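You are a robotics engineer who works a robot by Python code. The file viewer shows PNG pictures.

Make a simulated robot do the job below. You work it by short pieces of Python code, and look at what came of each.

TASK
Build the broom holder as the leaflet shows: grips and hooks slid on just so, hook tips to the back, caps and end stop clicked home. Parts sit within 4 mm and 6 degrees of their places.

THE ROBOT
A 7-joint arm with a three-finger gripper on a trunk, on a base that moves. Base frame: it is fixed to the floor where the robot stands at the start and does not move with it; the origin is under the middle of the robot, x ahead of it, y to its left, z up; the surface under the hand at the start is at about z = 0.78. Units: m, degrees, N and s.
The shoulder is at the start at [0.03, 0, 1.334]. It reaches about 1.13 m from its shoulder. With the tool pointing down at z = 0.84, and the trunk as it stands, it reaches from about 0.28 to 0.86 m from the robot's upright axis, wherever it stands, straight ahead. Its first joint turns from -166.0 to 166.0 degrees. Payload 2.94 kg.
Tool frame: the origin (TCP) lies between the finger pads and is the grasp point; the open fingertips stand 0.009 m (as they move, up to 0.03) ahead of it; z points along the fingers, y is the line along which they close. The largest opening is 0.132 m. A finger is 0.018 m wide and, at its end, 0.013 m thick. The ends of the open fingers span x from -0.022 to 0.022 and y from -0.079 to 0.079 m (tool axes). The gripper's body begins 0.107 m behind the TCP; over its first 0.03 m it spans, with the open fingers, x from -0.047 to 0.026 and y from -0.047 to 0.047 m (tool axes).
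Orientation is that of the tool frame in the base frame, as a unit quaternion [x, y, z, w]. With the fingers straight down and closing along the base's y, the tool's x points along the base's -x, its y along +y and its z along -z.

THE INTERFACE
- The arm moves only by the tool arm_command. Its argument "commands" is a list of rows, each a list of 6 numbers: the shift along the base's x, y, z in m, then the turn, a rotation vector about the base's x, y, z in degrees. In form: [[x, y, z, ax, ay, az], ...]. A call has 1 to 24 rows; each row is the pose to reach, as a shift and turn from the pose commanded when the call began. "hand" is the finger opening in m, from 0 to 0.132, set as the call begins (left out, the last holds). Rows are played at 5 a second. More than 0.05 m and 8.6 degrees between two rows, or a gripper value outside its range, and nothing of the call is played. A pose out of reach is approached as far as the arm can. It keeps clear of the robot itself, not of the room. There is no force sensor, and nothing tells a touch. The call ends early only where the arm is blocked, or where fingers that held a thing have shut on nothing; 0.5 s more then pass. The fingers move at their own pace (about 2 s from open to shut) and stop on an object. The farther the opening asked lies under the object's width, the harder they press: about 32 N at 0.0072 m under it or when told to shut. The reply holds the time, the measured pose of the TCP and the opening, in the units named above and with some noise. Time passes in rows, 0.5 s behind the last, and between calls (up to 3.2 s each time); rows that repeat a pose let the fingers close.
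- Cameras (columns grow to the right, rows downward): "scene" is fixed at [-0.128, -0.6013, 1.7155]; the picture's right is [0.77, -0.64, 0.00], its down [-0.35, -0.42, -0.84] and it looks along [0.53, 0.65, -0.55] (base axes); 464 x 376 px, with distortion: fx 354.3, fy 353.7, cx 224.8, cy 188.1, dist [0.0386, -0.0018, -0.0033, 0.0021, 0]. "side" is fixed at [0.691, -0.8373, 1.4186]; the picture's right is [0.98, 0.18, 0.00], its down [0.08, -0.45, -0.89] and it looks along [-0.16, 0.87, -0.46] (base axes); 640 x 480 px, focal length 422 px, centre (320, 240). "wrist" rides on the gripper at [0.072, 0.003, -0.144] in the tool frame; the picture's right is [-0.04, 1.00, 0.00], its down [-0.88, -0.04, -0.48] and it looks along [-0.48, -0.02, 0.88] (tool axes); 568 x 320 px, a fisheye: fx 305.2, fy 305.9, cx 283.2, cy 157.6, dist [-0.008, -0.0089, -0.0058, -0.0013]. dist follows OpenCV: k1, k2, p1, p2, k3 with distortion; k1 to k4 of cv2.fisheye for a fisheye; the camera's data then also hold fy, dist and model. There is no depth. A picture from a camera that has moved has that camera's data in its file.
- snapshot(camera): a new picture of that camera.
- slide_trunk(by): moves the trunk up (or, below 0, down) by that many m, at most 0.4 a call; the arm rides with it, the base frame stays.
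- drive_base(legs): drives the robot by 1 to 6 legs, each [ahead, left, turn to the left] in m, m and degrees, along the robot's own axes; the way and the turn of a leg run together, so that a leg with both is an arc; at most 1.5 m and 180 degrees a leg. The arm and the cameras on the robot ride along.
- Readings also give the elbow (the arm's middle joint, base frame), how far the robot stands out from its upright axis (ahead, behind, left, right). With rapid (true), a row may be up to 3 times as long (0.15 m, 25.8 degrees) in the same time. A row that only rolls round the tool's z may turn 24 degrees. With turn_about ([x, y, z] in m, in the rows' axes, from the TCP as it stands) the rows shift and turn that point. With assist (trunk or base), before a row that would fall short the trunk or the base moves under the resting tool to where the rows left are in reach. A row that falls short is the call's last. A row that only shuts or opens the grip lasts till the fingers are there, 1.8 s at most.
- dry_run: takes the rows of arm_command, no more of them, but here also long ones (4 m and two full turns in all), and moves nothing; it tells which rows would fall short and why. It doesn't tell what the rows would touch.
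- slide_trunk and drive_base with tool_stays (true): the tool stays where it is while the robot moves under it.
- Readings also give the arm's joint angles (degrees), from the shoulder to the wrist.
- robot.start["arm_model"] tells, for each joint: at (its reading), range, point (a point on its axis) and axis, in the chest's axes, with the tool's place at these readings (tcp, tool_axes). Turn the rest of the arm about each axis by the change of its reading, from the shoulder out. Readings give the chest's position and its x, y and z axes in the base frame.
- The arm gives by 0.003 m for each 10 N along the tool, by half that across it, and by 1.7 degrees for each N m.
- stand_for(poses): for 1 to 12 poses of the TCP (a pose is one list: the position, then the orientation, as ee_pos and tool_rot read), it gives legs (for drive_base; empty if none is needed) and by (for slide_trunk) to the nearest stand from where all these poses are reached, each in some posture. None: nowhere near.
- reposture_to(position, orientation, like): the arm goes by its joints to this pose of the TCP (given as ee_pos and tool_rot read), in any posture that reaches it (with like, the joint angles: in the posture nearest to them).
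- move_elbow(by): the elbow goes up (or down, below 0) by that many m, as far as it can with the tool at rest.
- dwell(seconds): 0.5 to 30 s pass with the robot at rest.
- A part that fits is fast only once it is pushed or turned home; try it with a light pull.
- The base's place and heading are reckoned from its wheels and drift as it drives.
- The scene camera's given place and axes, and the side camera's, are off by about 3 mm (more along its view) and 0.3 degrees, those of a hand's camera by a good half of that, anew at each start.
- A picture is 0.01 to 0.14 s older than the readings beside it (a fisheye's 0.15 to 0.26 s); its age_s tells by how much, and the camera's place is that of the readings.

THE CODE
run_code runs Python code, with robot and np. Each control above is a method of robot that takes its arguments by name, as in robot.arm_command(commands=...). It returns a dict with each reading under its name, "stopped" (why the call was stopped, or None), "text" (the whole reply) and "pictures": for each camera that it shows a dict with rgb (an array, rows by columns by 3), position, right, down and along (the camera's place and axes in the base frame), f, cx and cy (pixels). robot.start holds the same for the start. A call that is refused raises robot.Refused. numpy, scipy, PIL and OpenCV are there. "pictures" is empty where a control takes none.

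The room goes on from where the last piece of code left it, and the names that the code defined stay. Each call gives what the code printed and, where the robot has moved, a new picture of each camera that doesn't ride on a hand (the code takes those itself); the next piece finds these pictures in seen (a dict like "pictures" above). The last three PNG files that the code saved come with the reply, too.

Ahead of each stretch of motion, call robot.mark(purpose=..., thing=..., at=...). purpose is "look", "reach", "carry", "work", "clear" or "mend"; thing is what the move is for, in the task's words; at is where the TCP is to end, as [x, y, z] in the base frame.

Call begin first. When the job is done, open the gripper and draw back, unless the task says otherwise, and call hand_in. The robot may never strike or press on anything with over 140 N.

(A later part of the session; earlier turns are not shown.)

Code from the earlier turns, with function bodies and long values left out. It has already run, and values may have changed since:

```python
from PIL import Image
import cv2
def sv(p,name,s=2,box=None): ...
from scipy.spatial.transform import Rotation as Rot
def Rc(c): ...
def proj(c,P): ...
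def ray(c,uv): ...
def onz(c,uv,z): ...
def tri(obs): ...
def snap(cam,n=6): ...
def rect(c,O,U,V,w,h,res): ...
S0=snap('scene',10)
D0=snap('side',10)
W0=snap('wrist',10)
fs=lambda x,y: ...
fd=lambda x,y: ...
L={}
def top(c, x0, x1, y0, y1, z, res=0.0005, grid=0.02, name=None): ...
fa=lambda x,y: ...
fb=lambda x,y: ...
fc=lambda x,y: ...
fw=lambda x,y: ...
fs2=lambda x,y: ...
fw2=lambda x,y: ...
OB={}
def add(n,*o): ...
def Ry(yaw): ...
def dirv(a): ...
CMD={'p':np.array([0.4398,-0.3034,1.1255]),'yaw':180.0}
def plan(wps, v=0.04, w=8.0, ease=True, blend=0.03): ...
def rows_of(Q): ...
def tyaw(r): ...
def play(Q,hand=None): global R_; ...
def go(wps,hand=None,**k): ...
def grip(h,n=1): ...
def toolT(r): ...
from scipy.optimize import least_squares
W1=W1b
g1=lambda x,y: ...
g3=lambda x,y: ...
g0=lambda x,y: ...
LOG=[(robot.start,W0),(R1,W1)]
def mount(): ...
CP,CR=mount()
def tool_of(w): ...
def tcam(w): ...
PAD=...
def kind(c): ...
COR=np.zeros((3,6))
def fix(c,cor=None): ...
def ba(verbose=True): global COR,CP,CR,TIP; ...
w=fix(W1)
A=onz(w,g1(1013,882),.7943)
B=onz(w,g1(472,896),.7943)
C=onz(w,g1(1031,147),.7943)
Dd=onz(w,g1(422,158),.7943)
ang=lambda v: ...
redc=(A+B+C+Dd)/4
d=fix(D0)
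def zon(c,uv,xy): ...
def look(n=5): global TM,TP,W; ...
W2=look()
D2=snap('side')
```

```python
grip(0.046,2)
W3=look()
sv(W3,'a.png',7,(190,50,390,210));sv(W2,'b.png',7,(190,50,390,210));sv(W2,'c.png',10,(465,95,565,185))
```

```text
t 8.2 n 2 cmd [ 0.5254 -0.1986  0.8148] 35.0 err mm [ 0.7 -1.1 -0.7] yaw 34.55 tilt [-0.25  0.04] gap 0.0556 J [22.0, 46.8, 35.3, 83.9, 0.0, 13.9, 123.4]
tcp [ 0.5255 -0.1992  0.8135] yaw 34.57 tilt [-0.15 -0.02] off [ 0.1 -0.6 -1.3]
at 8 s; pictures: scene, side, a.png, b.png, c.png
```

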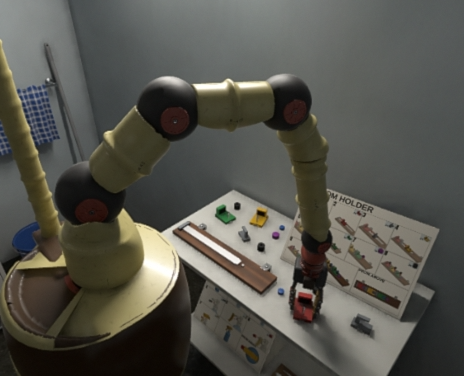

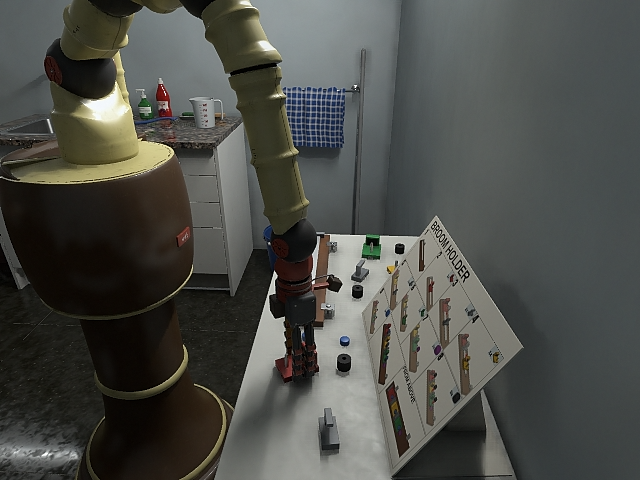

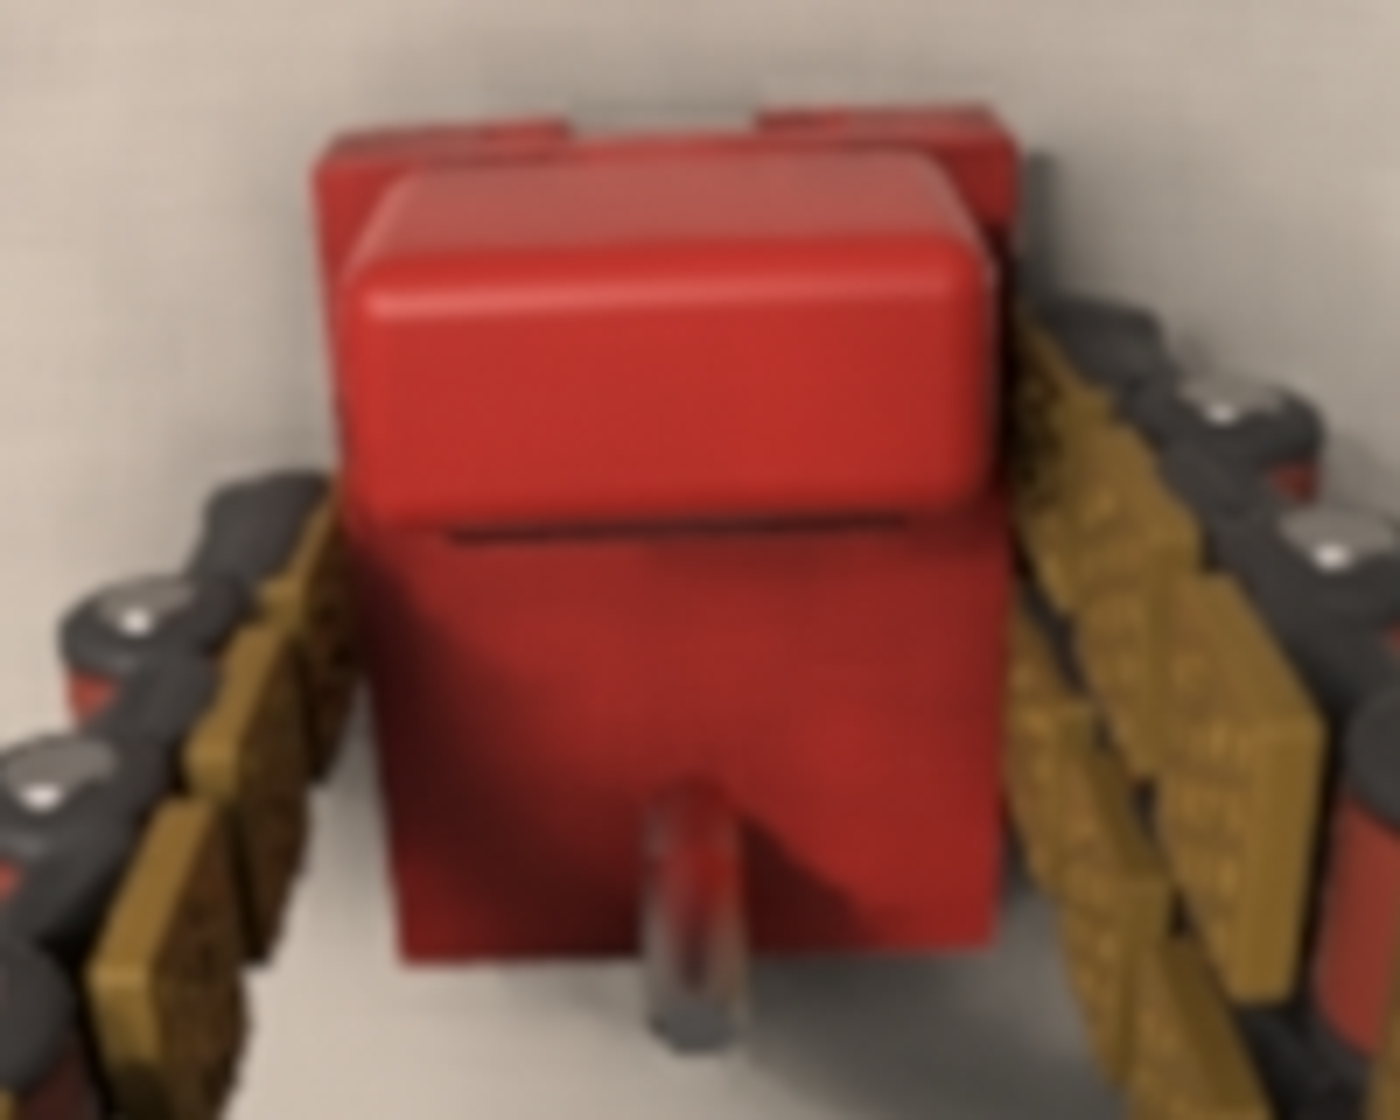

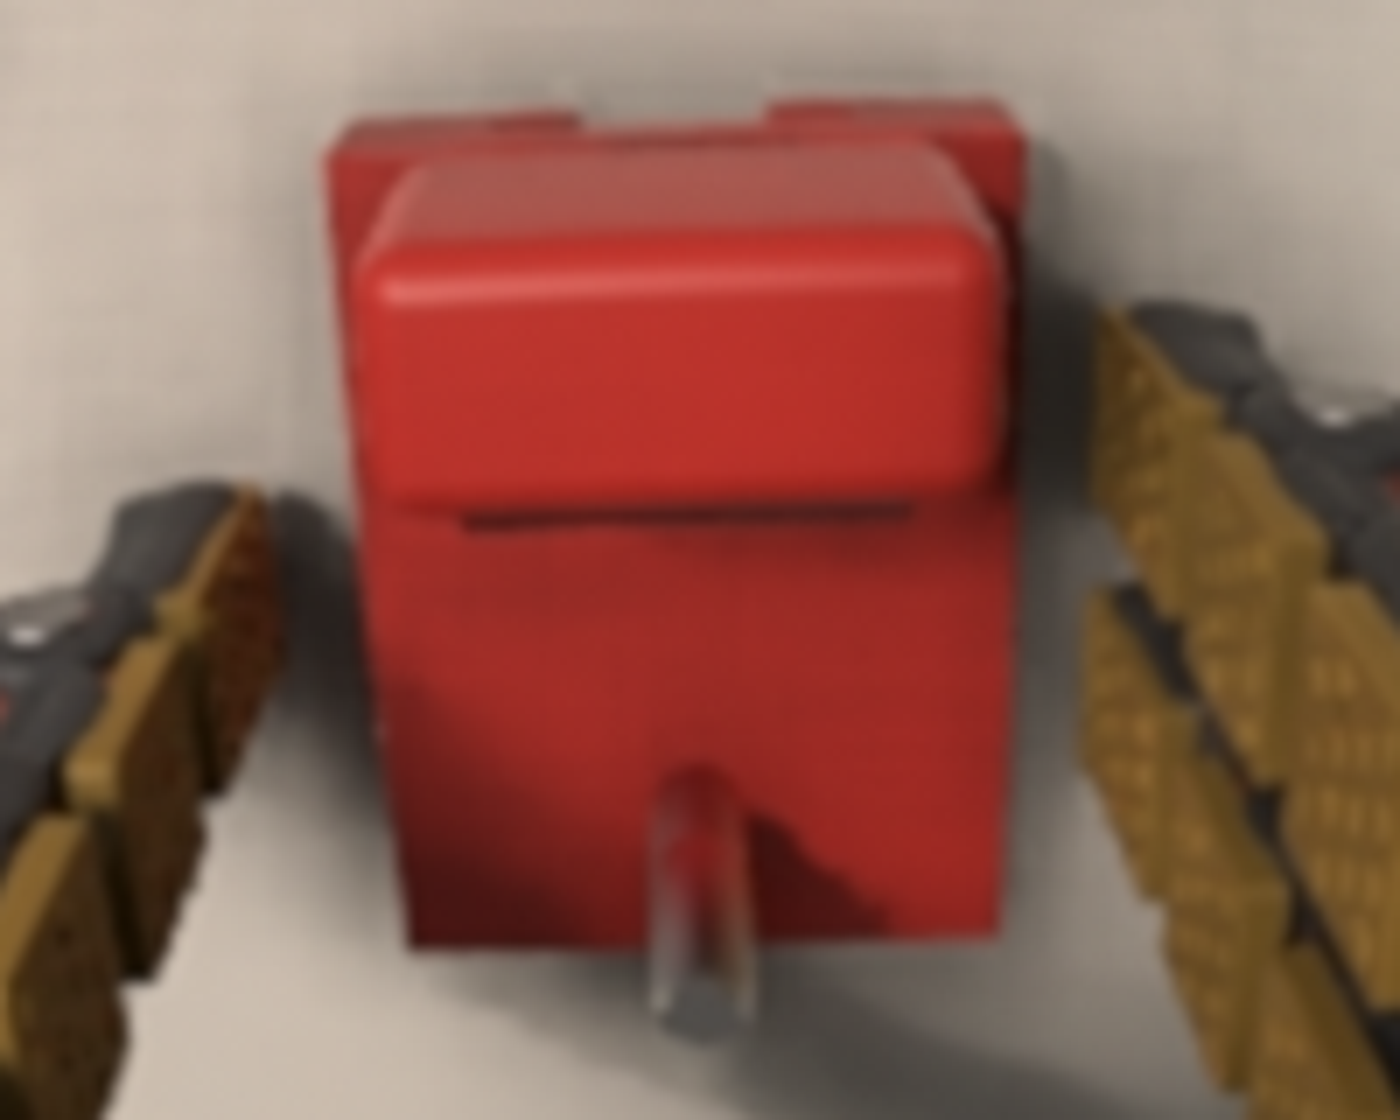

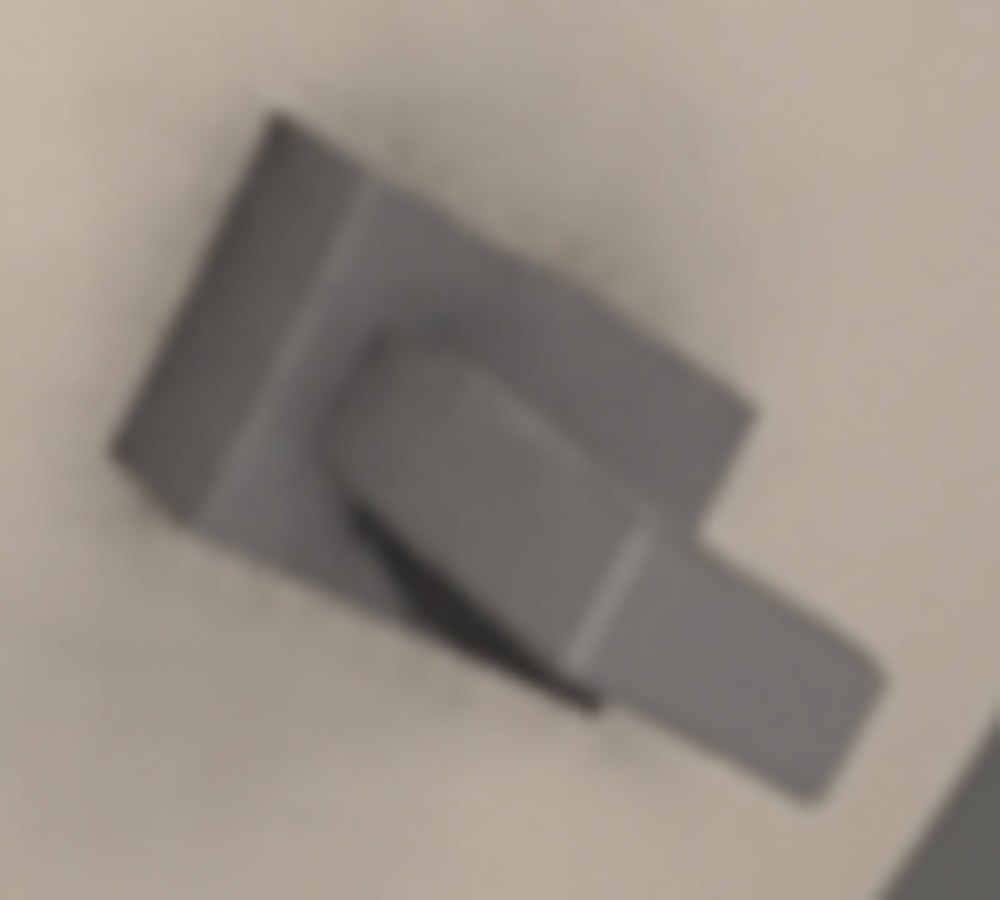

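```python
h=lambda x,y:(190+x/7-.5,50+y/7-.5);h3=lambda x,y:(465+x/10-.5,95+y/10-.5)
def ob(n,*o):
    OB.setdefault(n,[]).extend(o)
    if len(OB[n])>1:L[n]=tri([(fix(c),uv) for c,uv in OB[n]])[0]
ob('rA',(W2,h(1000,939)));ob('rB',(W2,h(409,953)));ob('rpin',(W2,h(703,1013)));ob('b1',(W2,g0(385,128)));ob('bNL',(W2,g0(196,270)))
ob('h1tip',(W2,h3(892,675)));ob('h1heel',(W2,h3(648,520)));ob('h1c',(W2,h3(598,718)));ob('h1d',(W2,h3(760,405)))
ob('h1e',(W2,h3(273,107)),(W1,g3(313,161)));ob('h1f',(W2,h3(107,457)),(W1,g3(207,391)),(S0,fs2(805,603)))
ba()
top(fix(D0),0.38,0.60,-0.10,0.42,0.806,res=0.0004,name='b.png'); top(fix(S0),0.38,0.60,-0.10,0.42,0.806,res=0.0004,name='c.png'); top(fix(W0),0.38,0.60,-0.10,0.42,0.806,res=0.0004,name='a.png')
```

```text
cor mm [[0.7, 0.2, -0.0], [0.7, -1.0, -0.0], [-2.6, -1.4, -0.8]] deg [[0.06, -0.21, 0.11], [0.07, -0.08, 0.04], [0.19, -0.14, -0.01]] sd wrist [0.3 1.3 2.1] [0.1  0.07 0.09]
{0.0716: [26.6, 0.2], 0.132: [7.5, 0.1]}
rA [ 0.5108 -0.2435  0.7928] [[-0.3, 0.2], [0.1, 0.1], [-0.2, -0.2], [0.4, -0.1], [-0.5, 0.0]]
rB [ 0.479  -0.1981  0.7919] [[0.2, -1.0], [-0.1, -0.2], [0.0, -0.2], [0.8, -0.4], [-0.1, 0.2]]
rpin [ 0.5074 -0.2119  0.8241] [[0.1, -0.6], [-0.1, 0.1], [-0.1, -0.7], [0.5, -0.2], [-0.1, 0.0]]
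rw1 [ 0.567  -0.1951  0.8255] [[-0.0, 0.0], [-0.1, -0.2], [-0.1, 0.1]]
rw2 [ 0.5436 -0.1613  0.8233] [[0.0, -0.1], [0.1, -0.2], [0.0, 0.0]]
rol1 [ 0.6206 -0.1781  0.8031] [[0.1, 0.1], [0.1, 0.4], [-0.0, -0.1]]
b1 [ 0.5266 -0.1046  0.7889] [[0.0, 0.1], [0.0, 0.4], [0.2, 0.4], [1.1, -0.1], [-1.2, 0.1]]
b2 [ 0.6127 -0.1049  0.7904] [[0.3, 0.1], [0.3, 0.1], [-0.1, 0.1]]
h1tip [ 0.626  -0.3586  0.8271] [[-0.2, 0.8], [-0.0, -0.6], [0.1, 0.2], [-0.4, 0.2], [-0.0, -0.0]]
h1heel [ 0.6168 -0.3255  0.8241] [[-0.3, 1.0], [-0.2, -0.2], [0.2, 0.0], [-0.1, 0.3], [-0.2, -0.1]]
h1c [ 0.61   -0.3757  0.7938] [[-0.1, -0.0], [-0.1, 0.1], [0.1, -0.1]]
bNL [ 0.4688 -0.0696  0.7948] [[0.5, 0.2], [-0.1, 0.2], [-0.1, 0.5], [0.6, 0.1], [-0.4, -0.0]]
peg [0.4973 0.0522 0.8039] [[-0.0, -0.2], [0.1, 0.2], [0.3, -0.2]]
gNL [0.6139 0.2859 0.792 ] [[0.6, 0.3], [0.0, 0.7], [-0.1, 0.3]]
gNR [0.6692 0.2864 0.7917] [[-0.3, -0.2], [-0.0, -0.1], [0.1, -0.3]]
rol3 [0.7257 0.3427 0.8048] [[-0.1, -0.1], [0.1, -0.1], [0.0, -0.1]]
h2tip [0.6243 0.1917 0.8269] [[-0.3, -0.0], [-0.2, -0.3], [-0.0, -0.1]]
cl1a [0.5395 0.0075 0.7996] [[0.0, 0.1], [0.0, -0.0]]
cl1b [ 0.542  -0.0108  0.7969] [[0.0, 0.4], [0.1, -0.2]]
cl1bolt [ 0.5586 -0.0048  0.8019] [[-0.0, -0.3], [-0.1, 0.2]]
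cl2bolt [0.5176 0.3221 0.8012] [[0.0, -0.1], [-0.0, 0.0]]
cl2b [0.5014 0.3121 0.7991] [[-0.0, 0.0], [0.0, -0.0]]
stopL [0.4292 0.3626 0.8126] [[0.0, -0.3], [-0.1, 0.2]]
stopR [0.4843 0.368  0.815 ] [[0.0, -0.1], [-0.0, 0.1]]
h1d [ 0.6384 -0.3682  0.7929] [[0.0, -0.2], [-0.0, -0.1], [0.4, -0.0], [-0.1, 0.2]]
h1e [ 0.623  -0.3154  0.7788] [[0.0, -0.0], [-0.0, 0.0]]
h1f [ 0.5943 -0.3216  0.7815] [[0.1, -0.1], [0.0, 0.1], [-0.6, 0.2]]
0.0716  [[0.3, -0.6], [0.1, 0.5], [0.1, -0.5], [-0.1, 0.4], [0.4, -0.4], [0.1, 0.3]]
0.132  [[-0.7, -1.2], [-0.3, 0.6], [0.3, -0.9], [-0.2, 0.6], [-0.4, -0.0], [-0.4, 0.4]]
at 8 s; pictures: b.png, c.png, a.png
```

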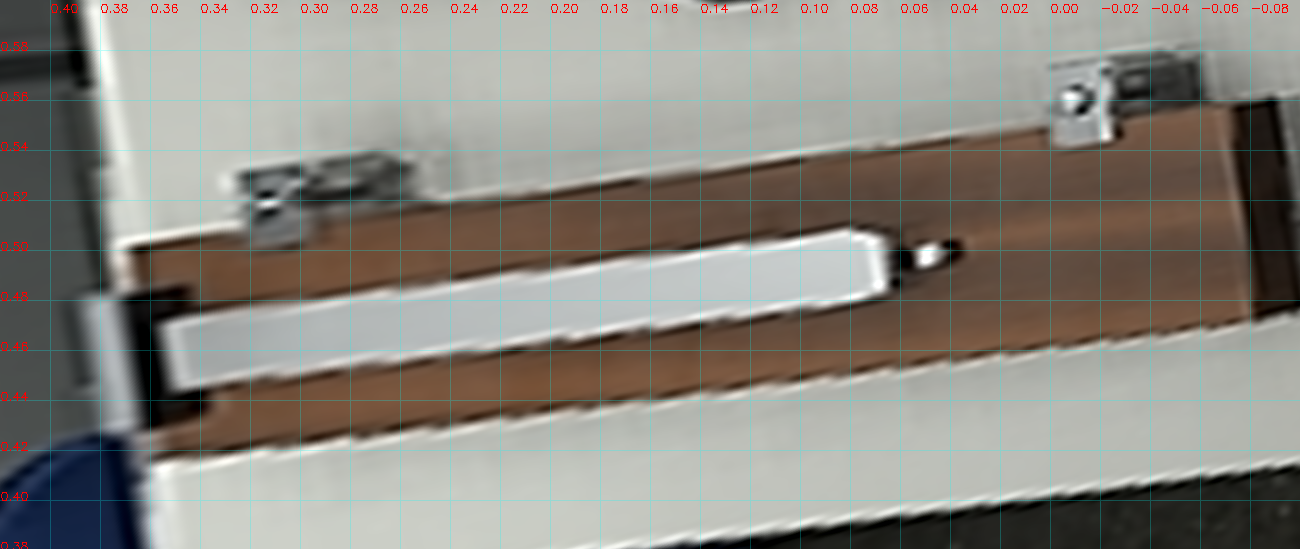

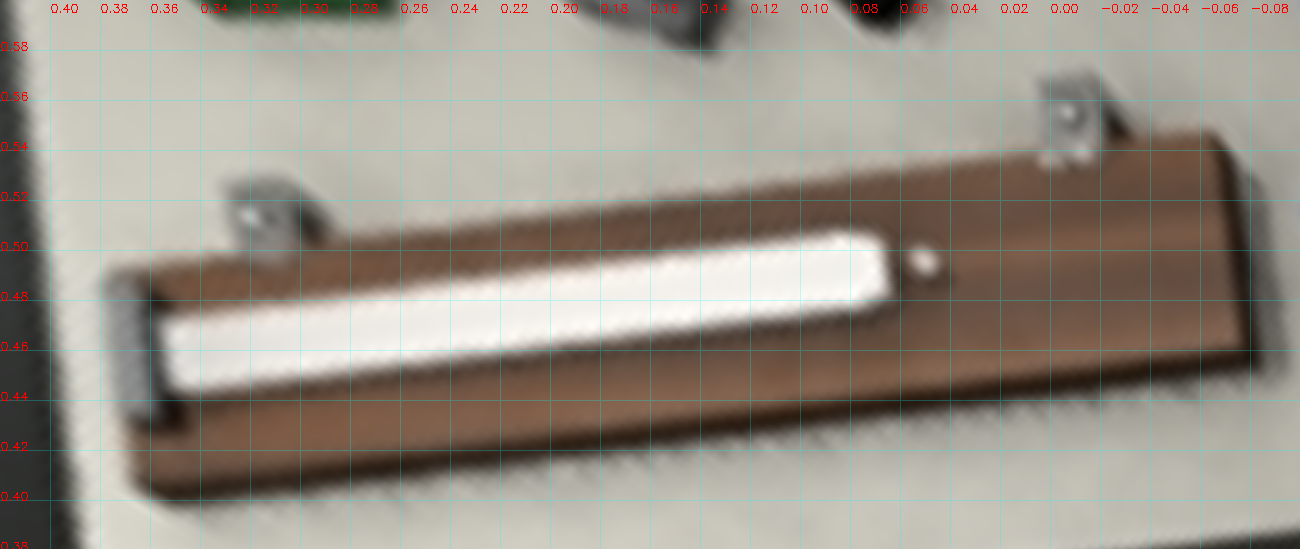

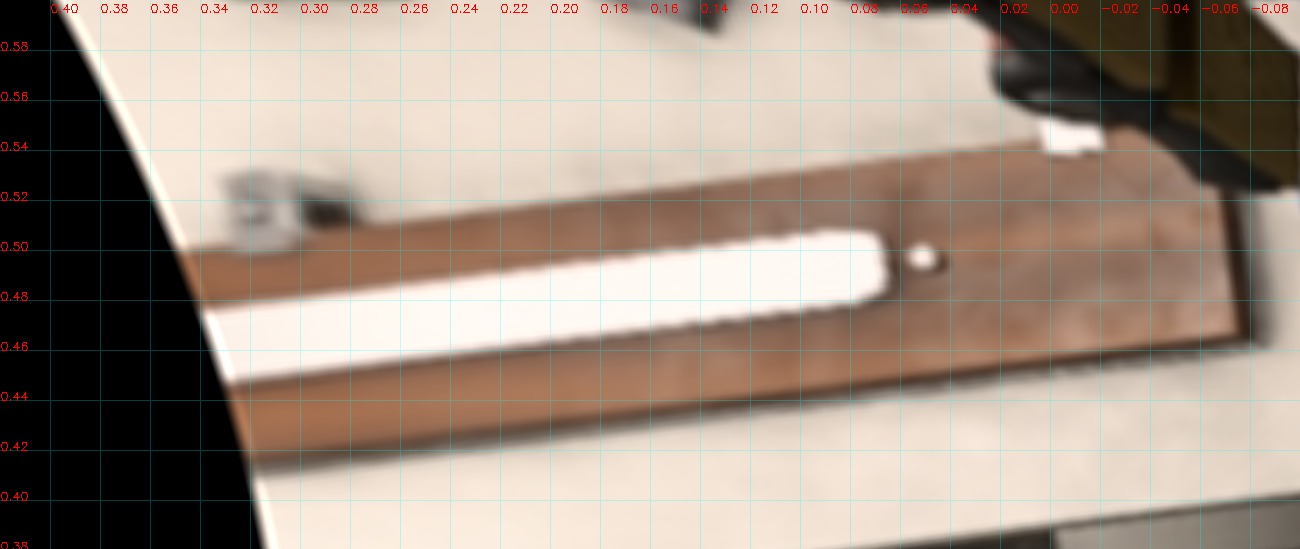

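```python
RO=np.array([0.4950,0.067,0]);RA=97.35
def rp(s,t,z,yaw=None):
    p=RO+dirv(RA)*s+dirv(RA-90)*t;return [p[0],p[1],z,RA if yaw is None else yaw]
def st(p): q=np.array(p[:3])-RO;return np.array([q@dirv(RA),q@dirv(RA-90),p[2]])
def rtop(c,s0,s1,t0,t1,z,res=0.0001,name=None,grid=0.01):
    im=rect(fix(c),rp(s1,t0,z)[:3],dirv(RA-90),-dirv(RA),t1-t0,s1-s0,res).copy();ov=im.copy()
    for s in np.arange(np.ceil(s0/grid)*grid,s1,grid):
        r=int(round((s1-s)/res));cv2.line(ov,(0,r),(im.shape[1],r),(0,255,255),1)
        for a in(im,ov):cv2.putText(a,'%d'%round(s*1e3),(0,r),0,0.5,(0,0,255))
    for t in np.arange(np.ceil(t0/grid)*grid,t1,grid):
        r=int(round((t-t0)/res));cv2.line(ov,(r,0),(r,im.shape[0]),(0,255,255),1)
        for a in(im,ov):cv2.putText(a,'%d'%round(t*1e3),(r,14),0,0.5,(0,0,255))
    im=(0.65*im+0.35*ov).astype(np.uint8)
    if name: Image.fromarray(im).save(name)
    return im
robot.mark(purpose='carry',thing='red grip',at=rp(-0.043,0,0.829)[:3])
go([[0.5254,-0.1986,0.875,35],rp(-0.043,0,0.885),rp(-0.043,0,0.846)],v=0.035)
W4=look();D4=snap('side');print(st(TP))
sv(W4,'a.png',2.5);sv(D4,'b.png',10,(265,240,365,340));rtop(W4,-0.03,0.04,-0.06,0.06,0.805,name='c.png')
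```

```text
t 11.8 n 12 cmd [0.5005 0.0244 0.846 ] 97.4 err mm [ 1.5 -2.5 -0.8] yaw 97.06 tilt [0.07 0.25] gap 0.0556 J [-2.5, 37.6, 40.0, 93.9, 1.6, 8.3, 83.8]
tcp [0.5013 0.0243 0.8438] yaw 96.96 tilt [-0.08  0.17] off [ 0.8 -0.  -2.2]
[-4.31160039e-02  7.64412146e-04  8.43793355e-01]
at 12 s; pictures: scene, side, a.png, b.png, c.png
```

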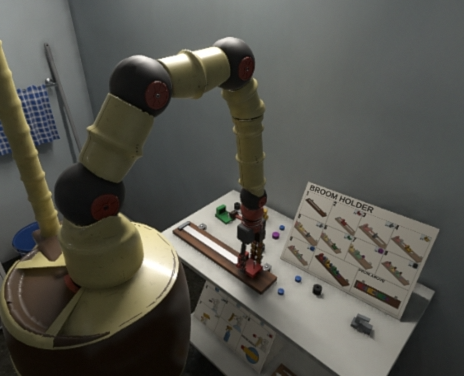

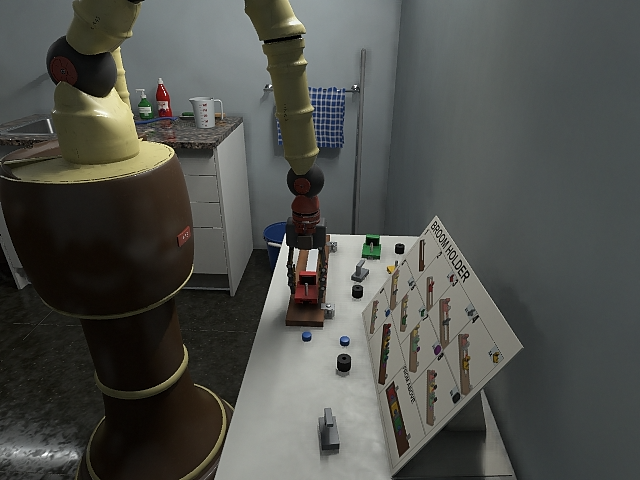

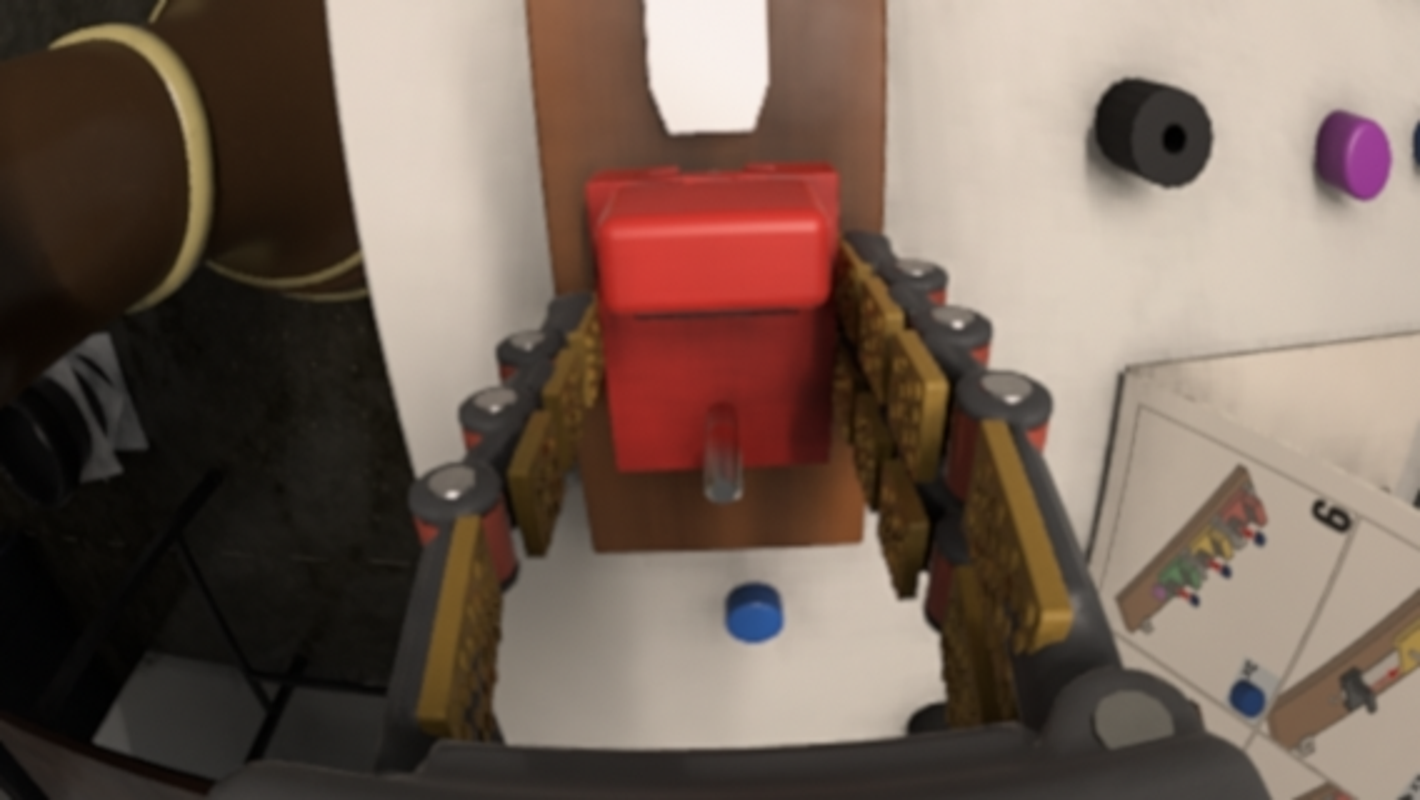

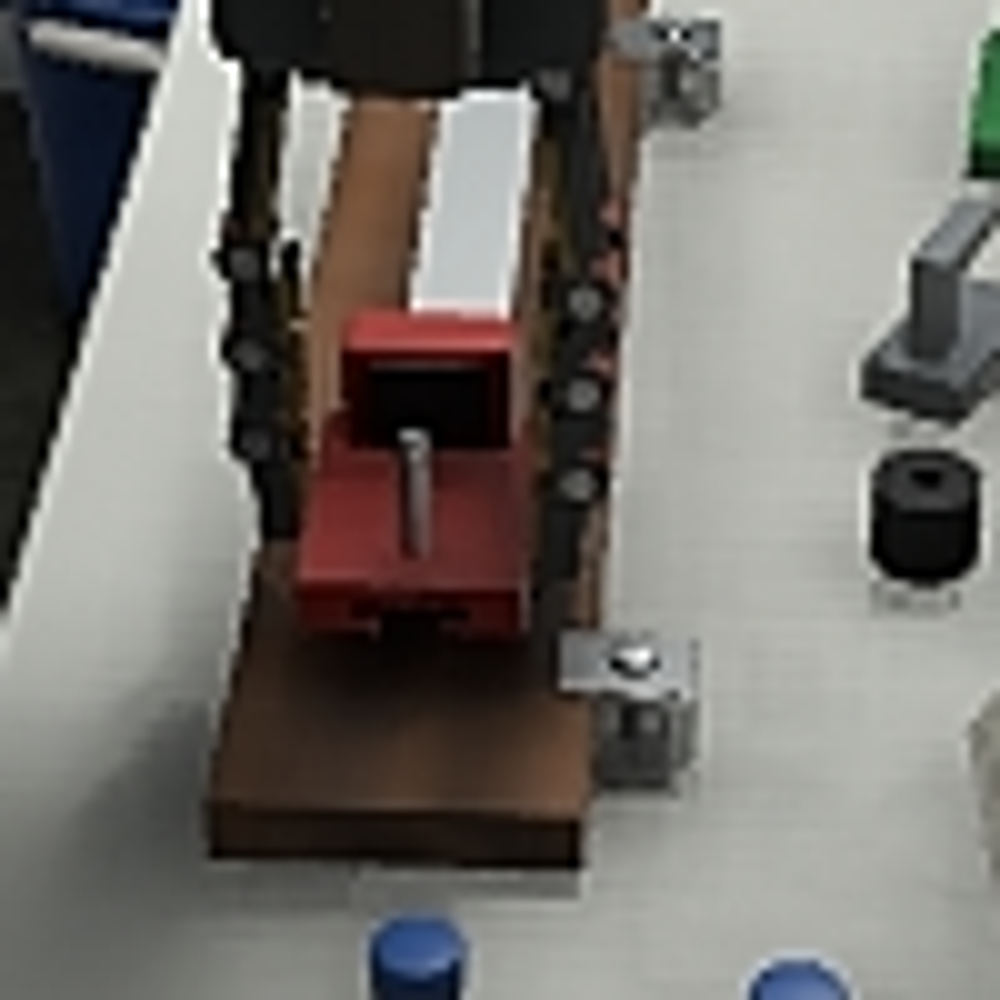

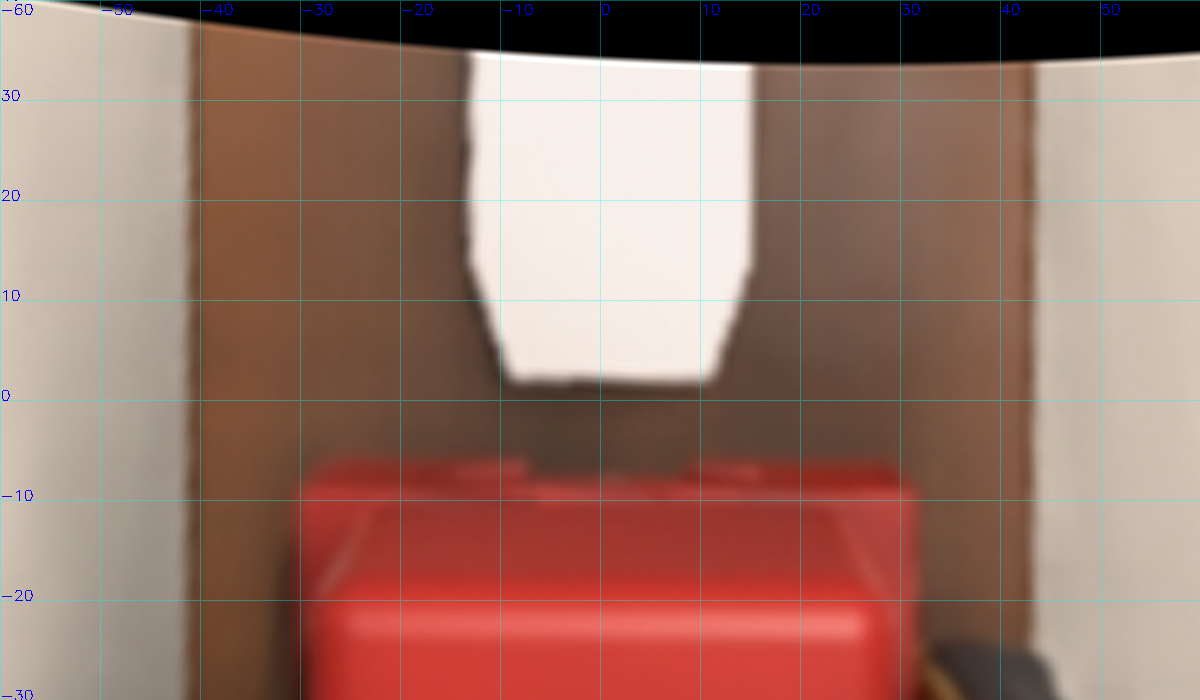

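```python
ob('bNL',(W4,g0(594,553)));ob('bNR',(S0,fa(895,738)),(D0,fb(481,870)),(W4,g0(863,544)));ob('b1',(W4,g0(755,618)))
ob('rol2',(S0,fa(769,480)),(D0,fb(789,564)),(W4,g0(1174,138)));ob('stop',(S0,fa(886,392)),(W4,g0(1367,159)))
ba(['bNL','bNR','b1','rol2','stop','rA','rB','peg','rpin','h1e','h1f','cl1a','cl1b'])
rtop(W4,-0.14,0.04,-0.06,0.06,0.795,res=0.00015,name='a.png');rtop(W4,-0.10,0.0,-0.06,0.06,0.8235,res=0.0001,name='b.png');rtop(D0,-0.03,0.32,-0.07,0.07,0.8045,res=0.0003,name='c.png')
print(st(tool_of(W4)[0]),tool_of(W3)[0])
```

```text
cor mm [[0.7, 0.2, -0.4], [0.7, -1.2, -0.5], [-2.4, -1.5, -0.5]] deg [[0.07, -0.2, 0.11], [0.11, -0.09, 0.02], [0.17, -0.11, -0.0]] sd wrist [0.3 1.2 2. ] [0.09 0.07 0.07]
{0.0716: [28.3, 0.5], 0.132: [9.1, 0.6]}
rA [ 0.5108 -0.2436  0.7923] [[-0.3, 0.3], [0.2, 0.1], [-0.2, -0.2], [0.4, -0.1], [-0.5, -0.0]]
rB [ 0.479  -0.1982  0.7914] [[0.2, -1.0], [-0.1, -0.2], [0.0, -0.2], [0.8, -0.4], [-0.1, 0.2]]
rpin [ 0.5074 -0.212   0.8237] [[0.1, -0.6], [-0.0, 0.1], [-0.1, -0.7], [0.5, -0.2], [-0.1, 0.0]]
b1 [ 0.5261 -0.1039  0.7865] [[0.0, -0.5], [-0.2, 0.7], [0.0, 0.8], [0.9, -0.2], [-1.1, -0.3], [-0.3, 0.5]]
bNL [ 0.4686 -0.0696  0.7944] [[0.6, 0.1], [-0.1, 0.2], [-0.2, 0.4], [0.5, 0.3], [-0.4, 0.2], [0.5, -0.2]]
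peg [0.4973 0.0524 0.8031] [[-0.0, -0.1], [0.1, 0.2], [0.2, -0.2]]
cl1a [0.5397 0.0077 0.7989] [[0.0, 0.1], [0.0, -0.0]]
cl1b [ 0.5421 -0.0106  0.7962] [[0.0, 0.4], [0.1, -0.2]]
h1e [ 0.623  -0.3153  0.7786] [[0.0, -0.0], [-0.0, 0.0]]
h1f [ 0.5944 -0.3217  0.7811] [[0.1, -0.1], [0.0, 0.1], [-0.6, 0.2]]
bNR [ 0.5567 -0.0585  0.795 ] [[0.4, -0.3], [0.1, 0.0], [-0.1, -0.1]]
rol2 [0.6218 0.0872 0.8025] [[0.0, -0.2], [0.2, -0.1], [-0.1, 0.0]]
stop [0.7176 0.1019 0.7945] [[-0.0, 0.0], [0.0, 0.0]]
[-0.04361757  0.00084602  0.84407508] [ 0.52554587 -0.1999298   0.81378522]
at 12 s; pictures: a.png, b.png, c.png
```

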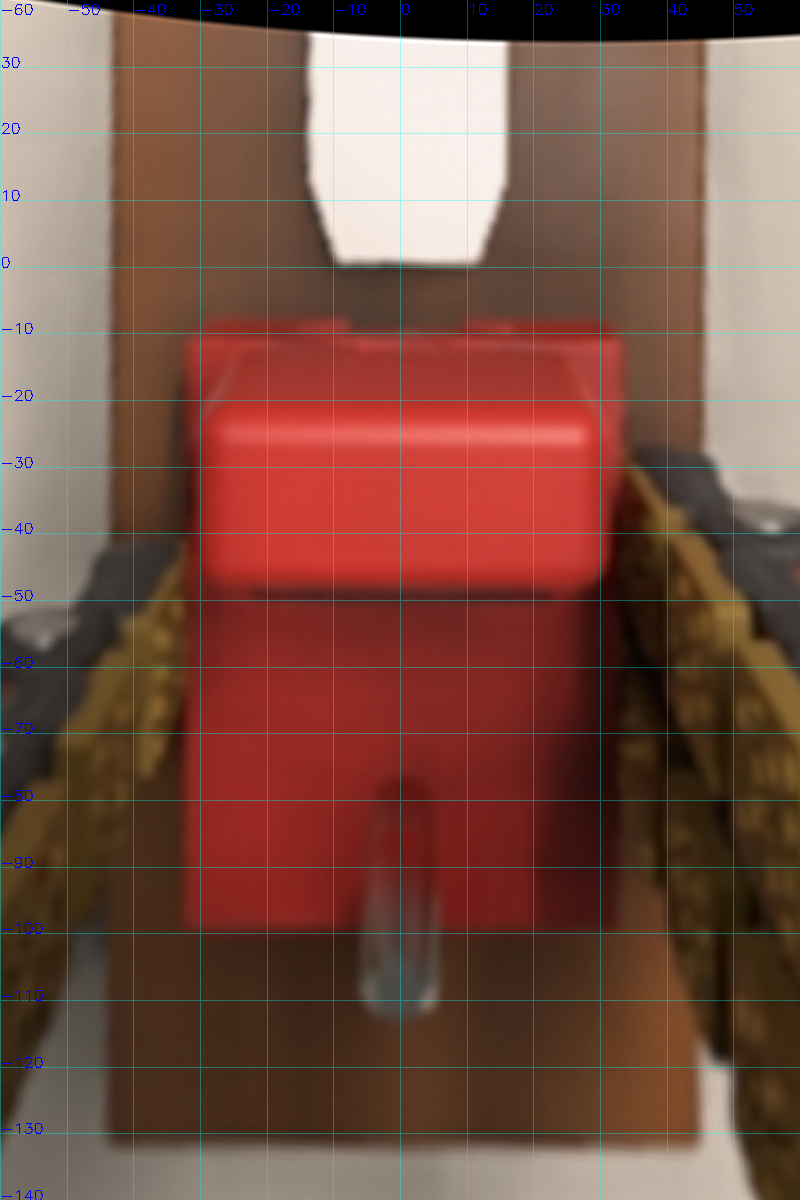

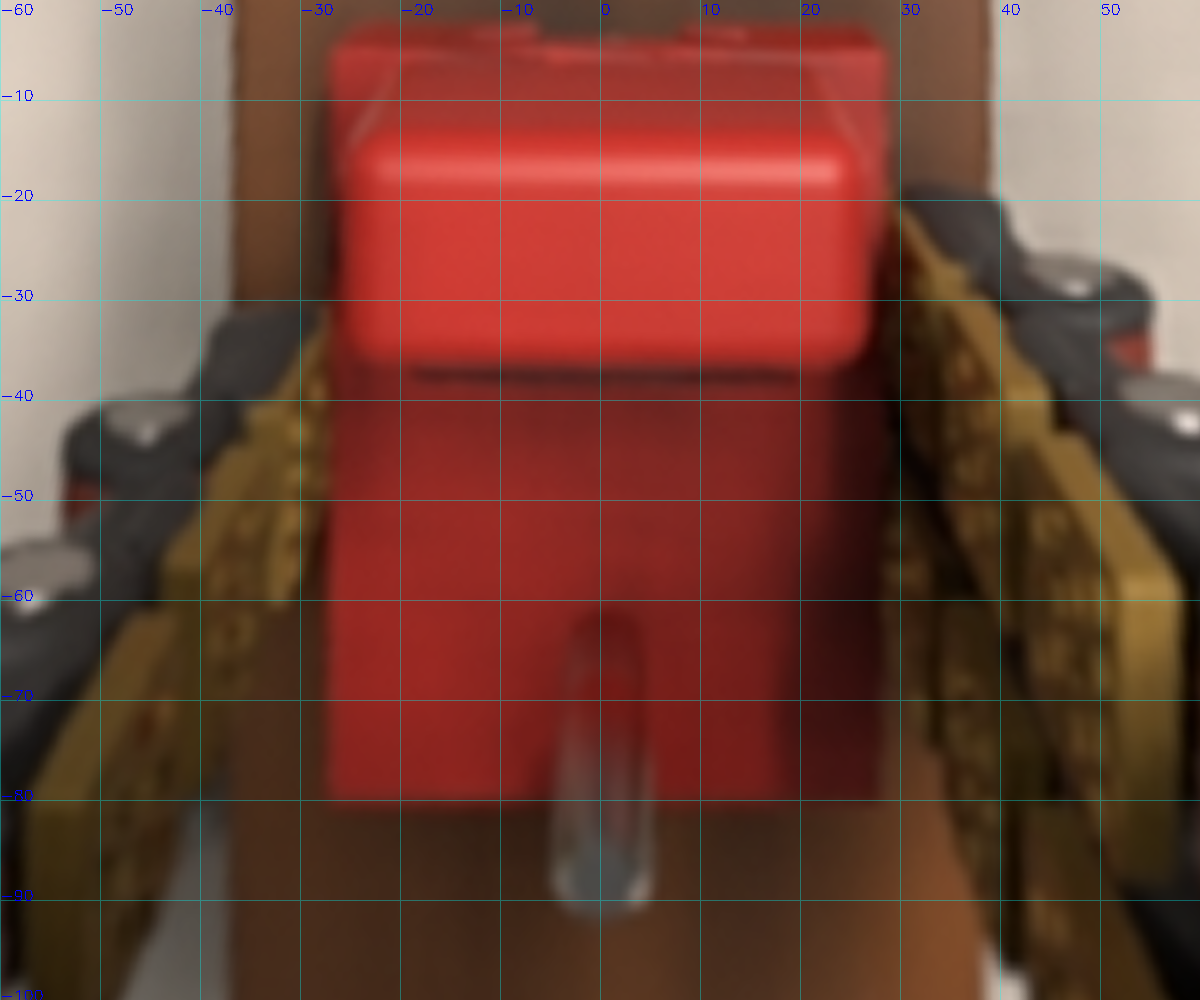

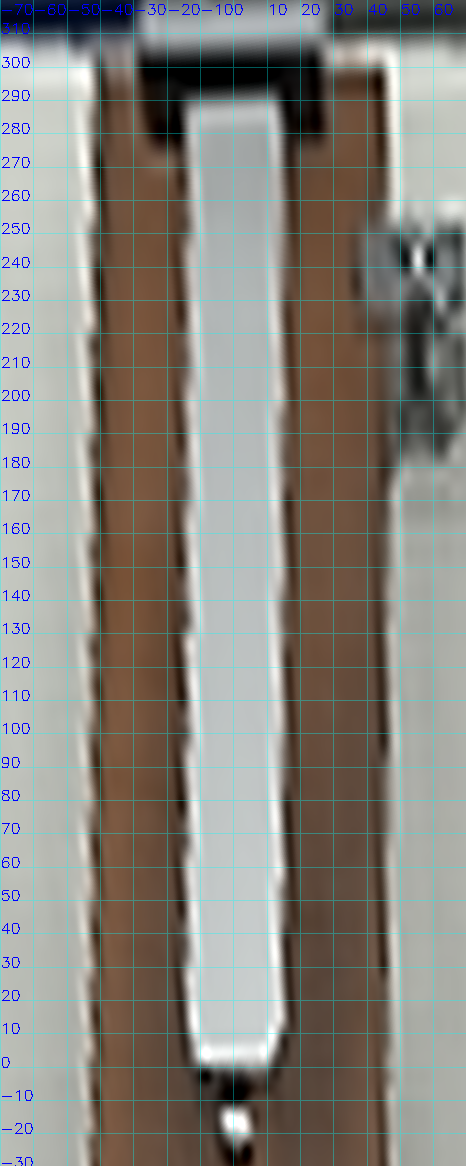

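```python
def sync():
    p,M=tool_of(W);CMD['p']=p.copy();y=ang(M[:,0]);CMD['yaw']+= (y-CMD['yaw']+180)%360-180
sync();print(CMD)
go([rp(-0.041,0.0013,0.8282,97.1)],v=0.012)
W5=look();print(st(TP));D5=snap('side')
sv(D5,'b.png',10,(265,240,365,340));rtop(W5,-0.09,0.04,-0.06,0.06,0.807,res=0.00012,name='c.png')
```

```text
{'p': array([0.50141907, 0.02384906, 0.84407508]), 'yaw': np.float64(96.97961129314041)}
t 12.9 n 4 cmd [0.5015 0.0265 0.8282] 97.1 err mm [-1.  -1.3  3.4] yaw 96.89 tilt [0. 0.] gap 0.0556 J [-2.9, 39.5, 40.1, 92.6, 0.4, 7.7, 85.5]
tcp [0.5014 0.0264 0.8316] yaw 96.93 tilt [-0.09  0.09] off [-0.1 -0.1  3.4]
[-0.04106775  0.00119926  0.83158076]
at 13 s; pictures: scene, side, b.png, c.png
```

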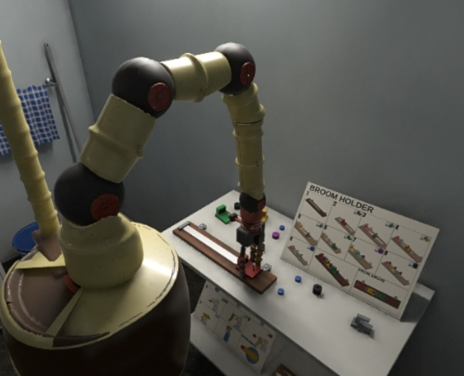

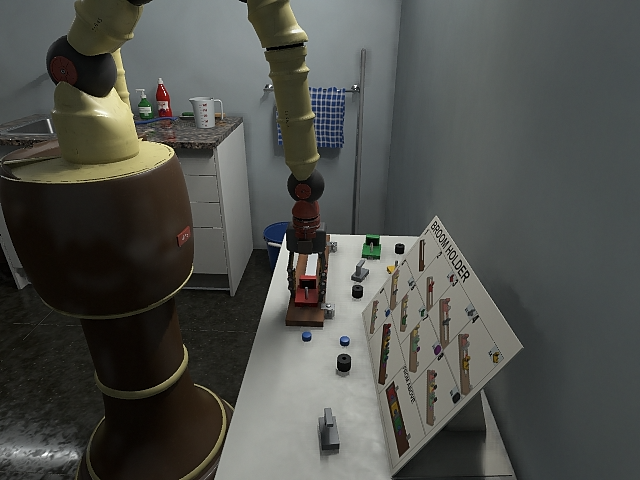

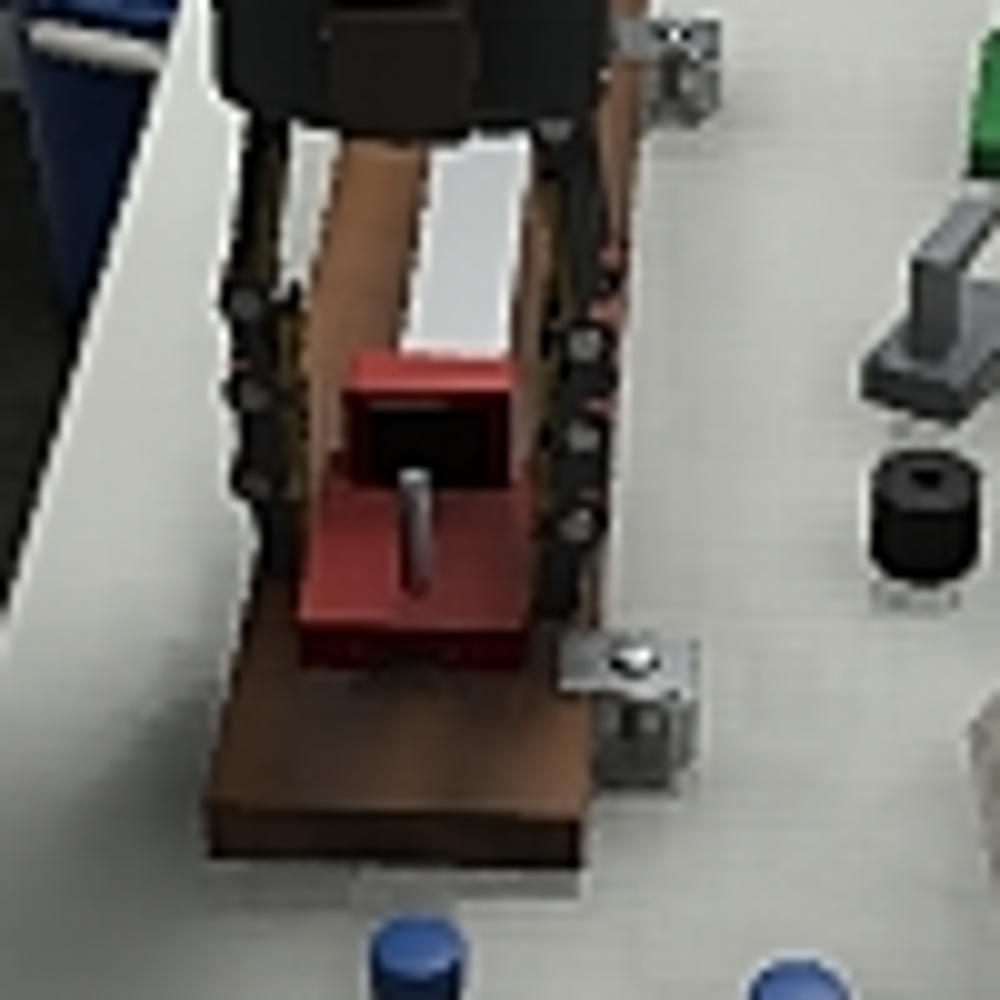

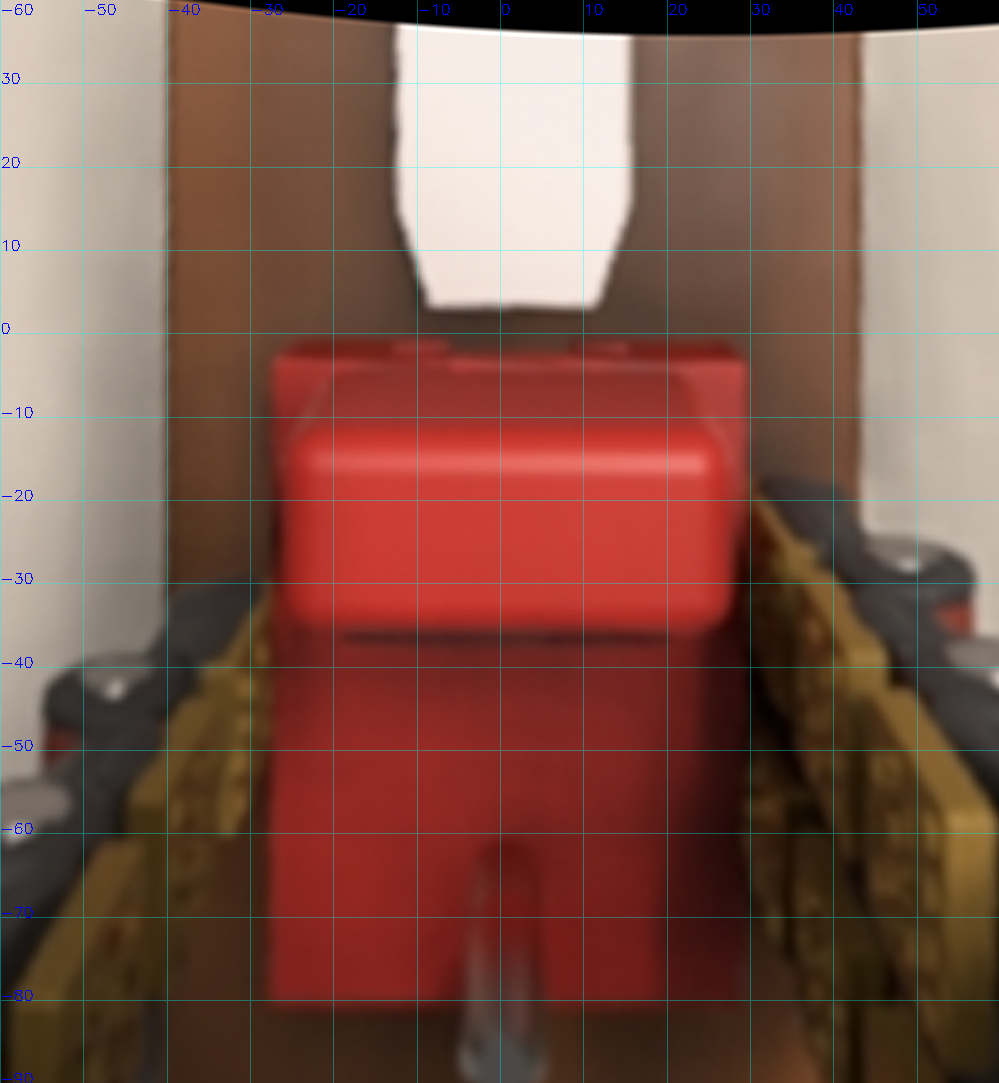

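```python
for r,w in LOG: print(r['time_s'],r['ee_pos'],tool_of(w)[0].round(4),r['chest position'],r['trunk travel left (down, up)'],r['joint angles'])
print(R_['text'])
ims=[cv2.resize(w['rgb'][50:210,220:350],None,fx=4,fy=4,interpolation=cv2.INTER_CUBIC) for w in(W3,W4,W5)]
Image.fromarray(np.hstack(ims)).save('a.png')
gam=lambda a,g=0.6:(255*(a/255.)**g).astype(np.uint8)
ims=[cv2.resize(gam(w['rgb'][285:335,280:340]),None,fx=12,fy=12,interpolation=cv2.INTER_CUBIC) for w in(D4,D5)]
Image.fromarray(np.hstack(ims)).save('b.png')
S5=snap('scene');sv(gam(S5['rgb']),'c.png',14,(225,245,290,300))
```

```text
0.0 [0.4398, -0.3034, 1.1255] [ 0.4407 -0.3031  1.1256] [0.0061, -0.0027, 1.3335] [-0.398, 0.142] [36.7, 13.7, 24.4, 104.9, 0.1, 36.8, -36.8]
5.4 [0.5222, -0.1951, 0.8723] [ 0.5228 -0.1957  0.8729] [0.0067, -0.0011, 1.3341] [-0.398, 0.142] [21.8, 39.4, 34.6, 89.6, -0.1, 16.2, 122.7]
6.8 [0.5259, -0.1996, 0.8137] [ 0.525  -0.1993  0.8145] [0.007, -0.0013, 1.3341] [-0.398, 0.142] [22.0, 46.9, 35.3, 84.0, 0.0, 13.7, 122.9]
8.2 [0.5261, -0.1997, 0.8141] [ 0.5255 -0.1999  0.8138] [0.0069, -0.0013, 1.3341] [-0.398, 0.142] [22.0, 46.8, 35.3, 83.9, 0.0, 13.9, 123.4]
11.8 [0.502, 0.0219, 0.8452] [0.5014 0.0238 0.8441] [0.0075, 0.0022, 1.3347] [-0.398, 0.142] [-2.5, 37.6, 40.0, 93.9, 1.6, 8.3, 83.8]
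12.9 [0.5005, 0.0252, 0.8316] [0.5014 0.0264 0.8316] [0.0061, 0.0025, 1.3337] [-0.398, 0.142] [-2.9, 39.5, 40.1, 92.6, 0.4, 7.7, 85.5]
time_s: 12.9
ee_pos: [0.5005, 0.0252, 0.8316]
tool_rot: [0.663, 0.748, 0.0, 0.0]
finger_gap: 0.0556
joint angles: [-2.9, 39.5, 40.1, 92.6, 0.4, 7.7, 85.5]
elbow: [0.3967, 0.0206, 1.5047]
joints allow a turn about the tool's z of: [80.0, -260.0]
trunk travel left (down, up): [-0.398, 0.142]
robot x, y, heading: [-0.0008, 0.0019, -0.1]
stands out: [0.552, 0.27, 0.274, 0.27]
chest position: [0.0061, 0.0025, 1.3337]
chest axes: [[1.0, 0.0, -0.0046], [0.0, 1.0, -0.0013], [0.0046, 0.0013, 1.0]]
at 13 s; pictures: a.png, b.png, c.png
```

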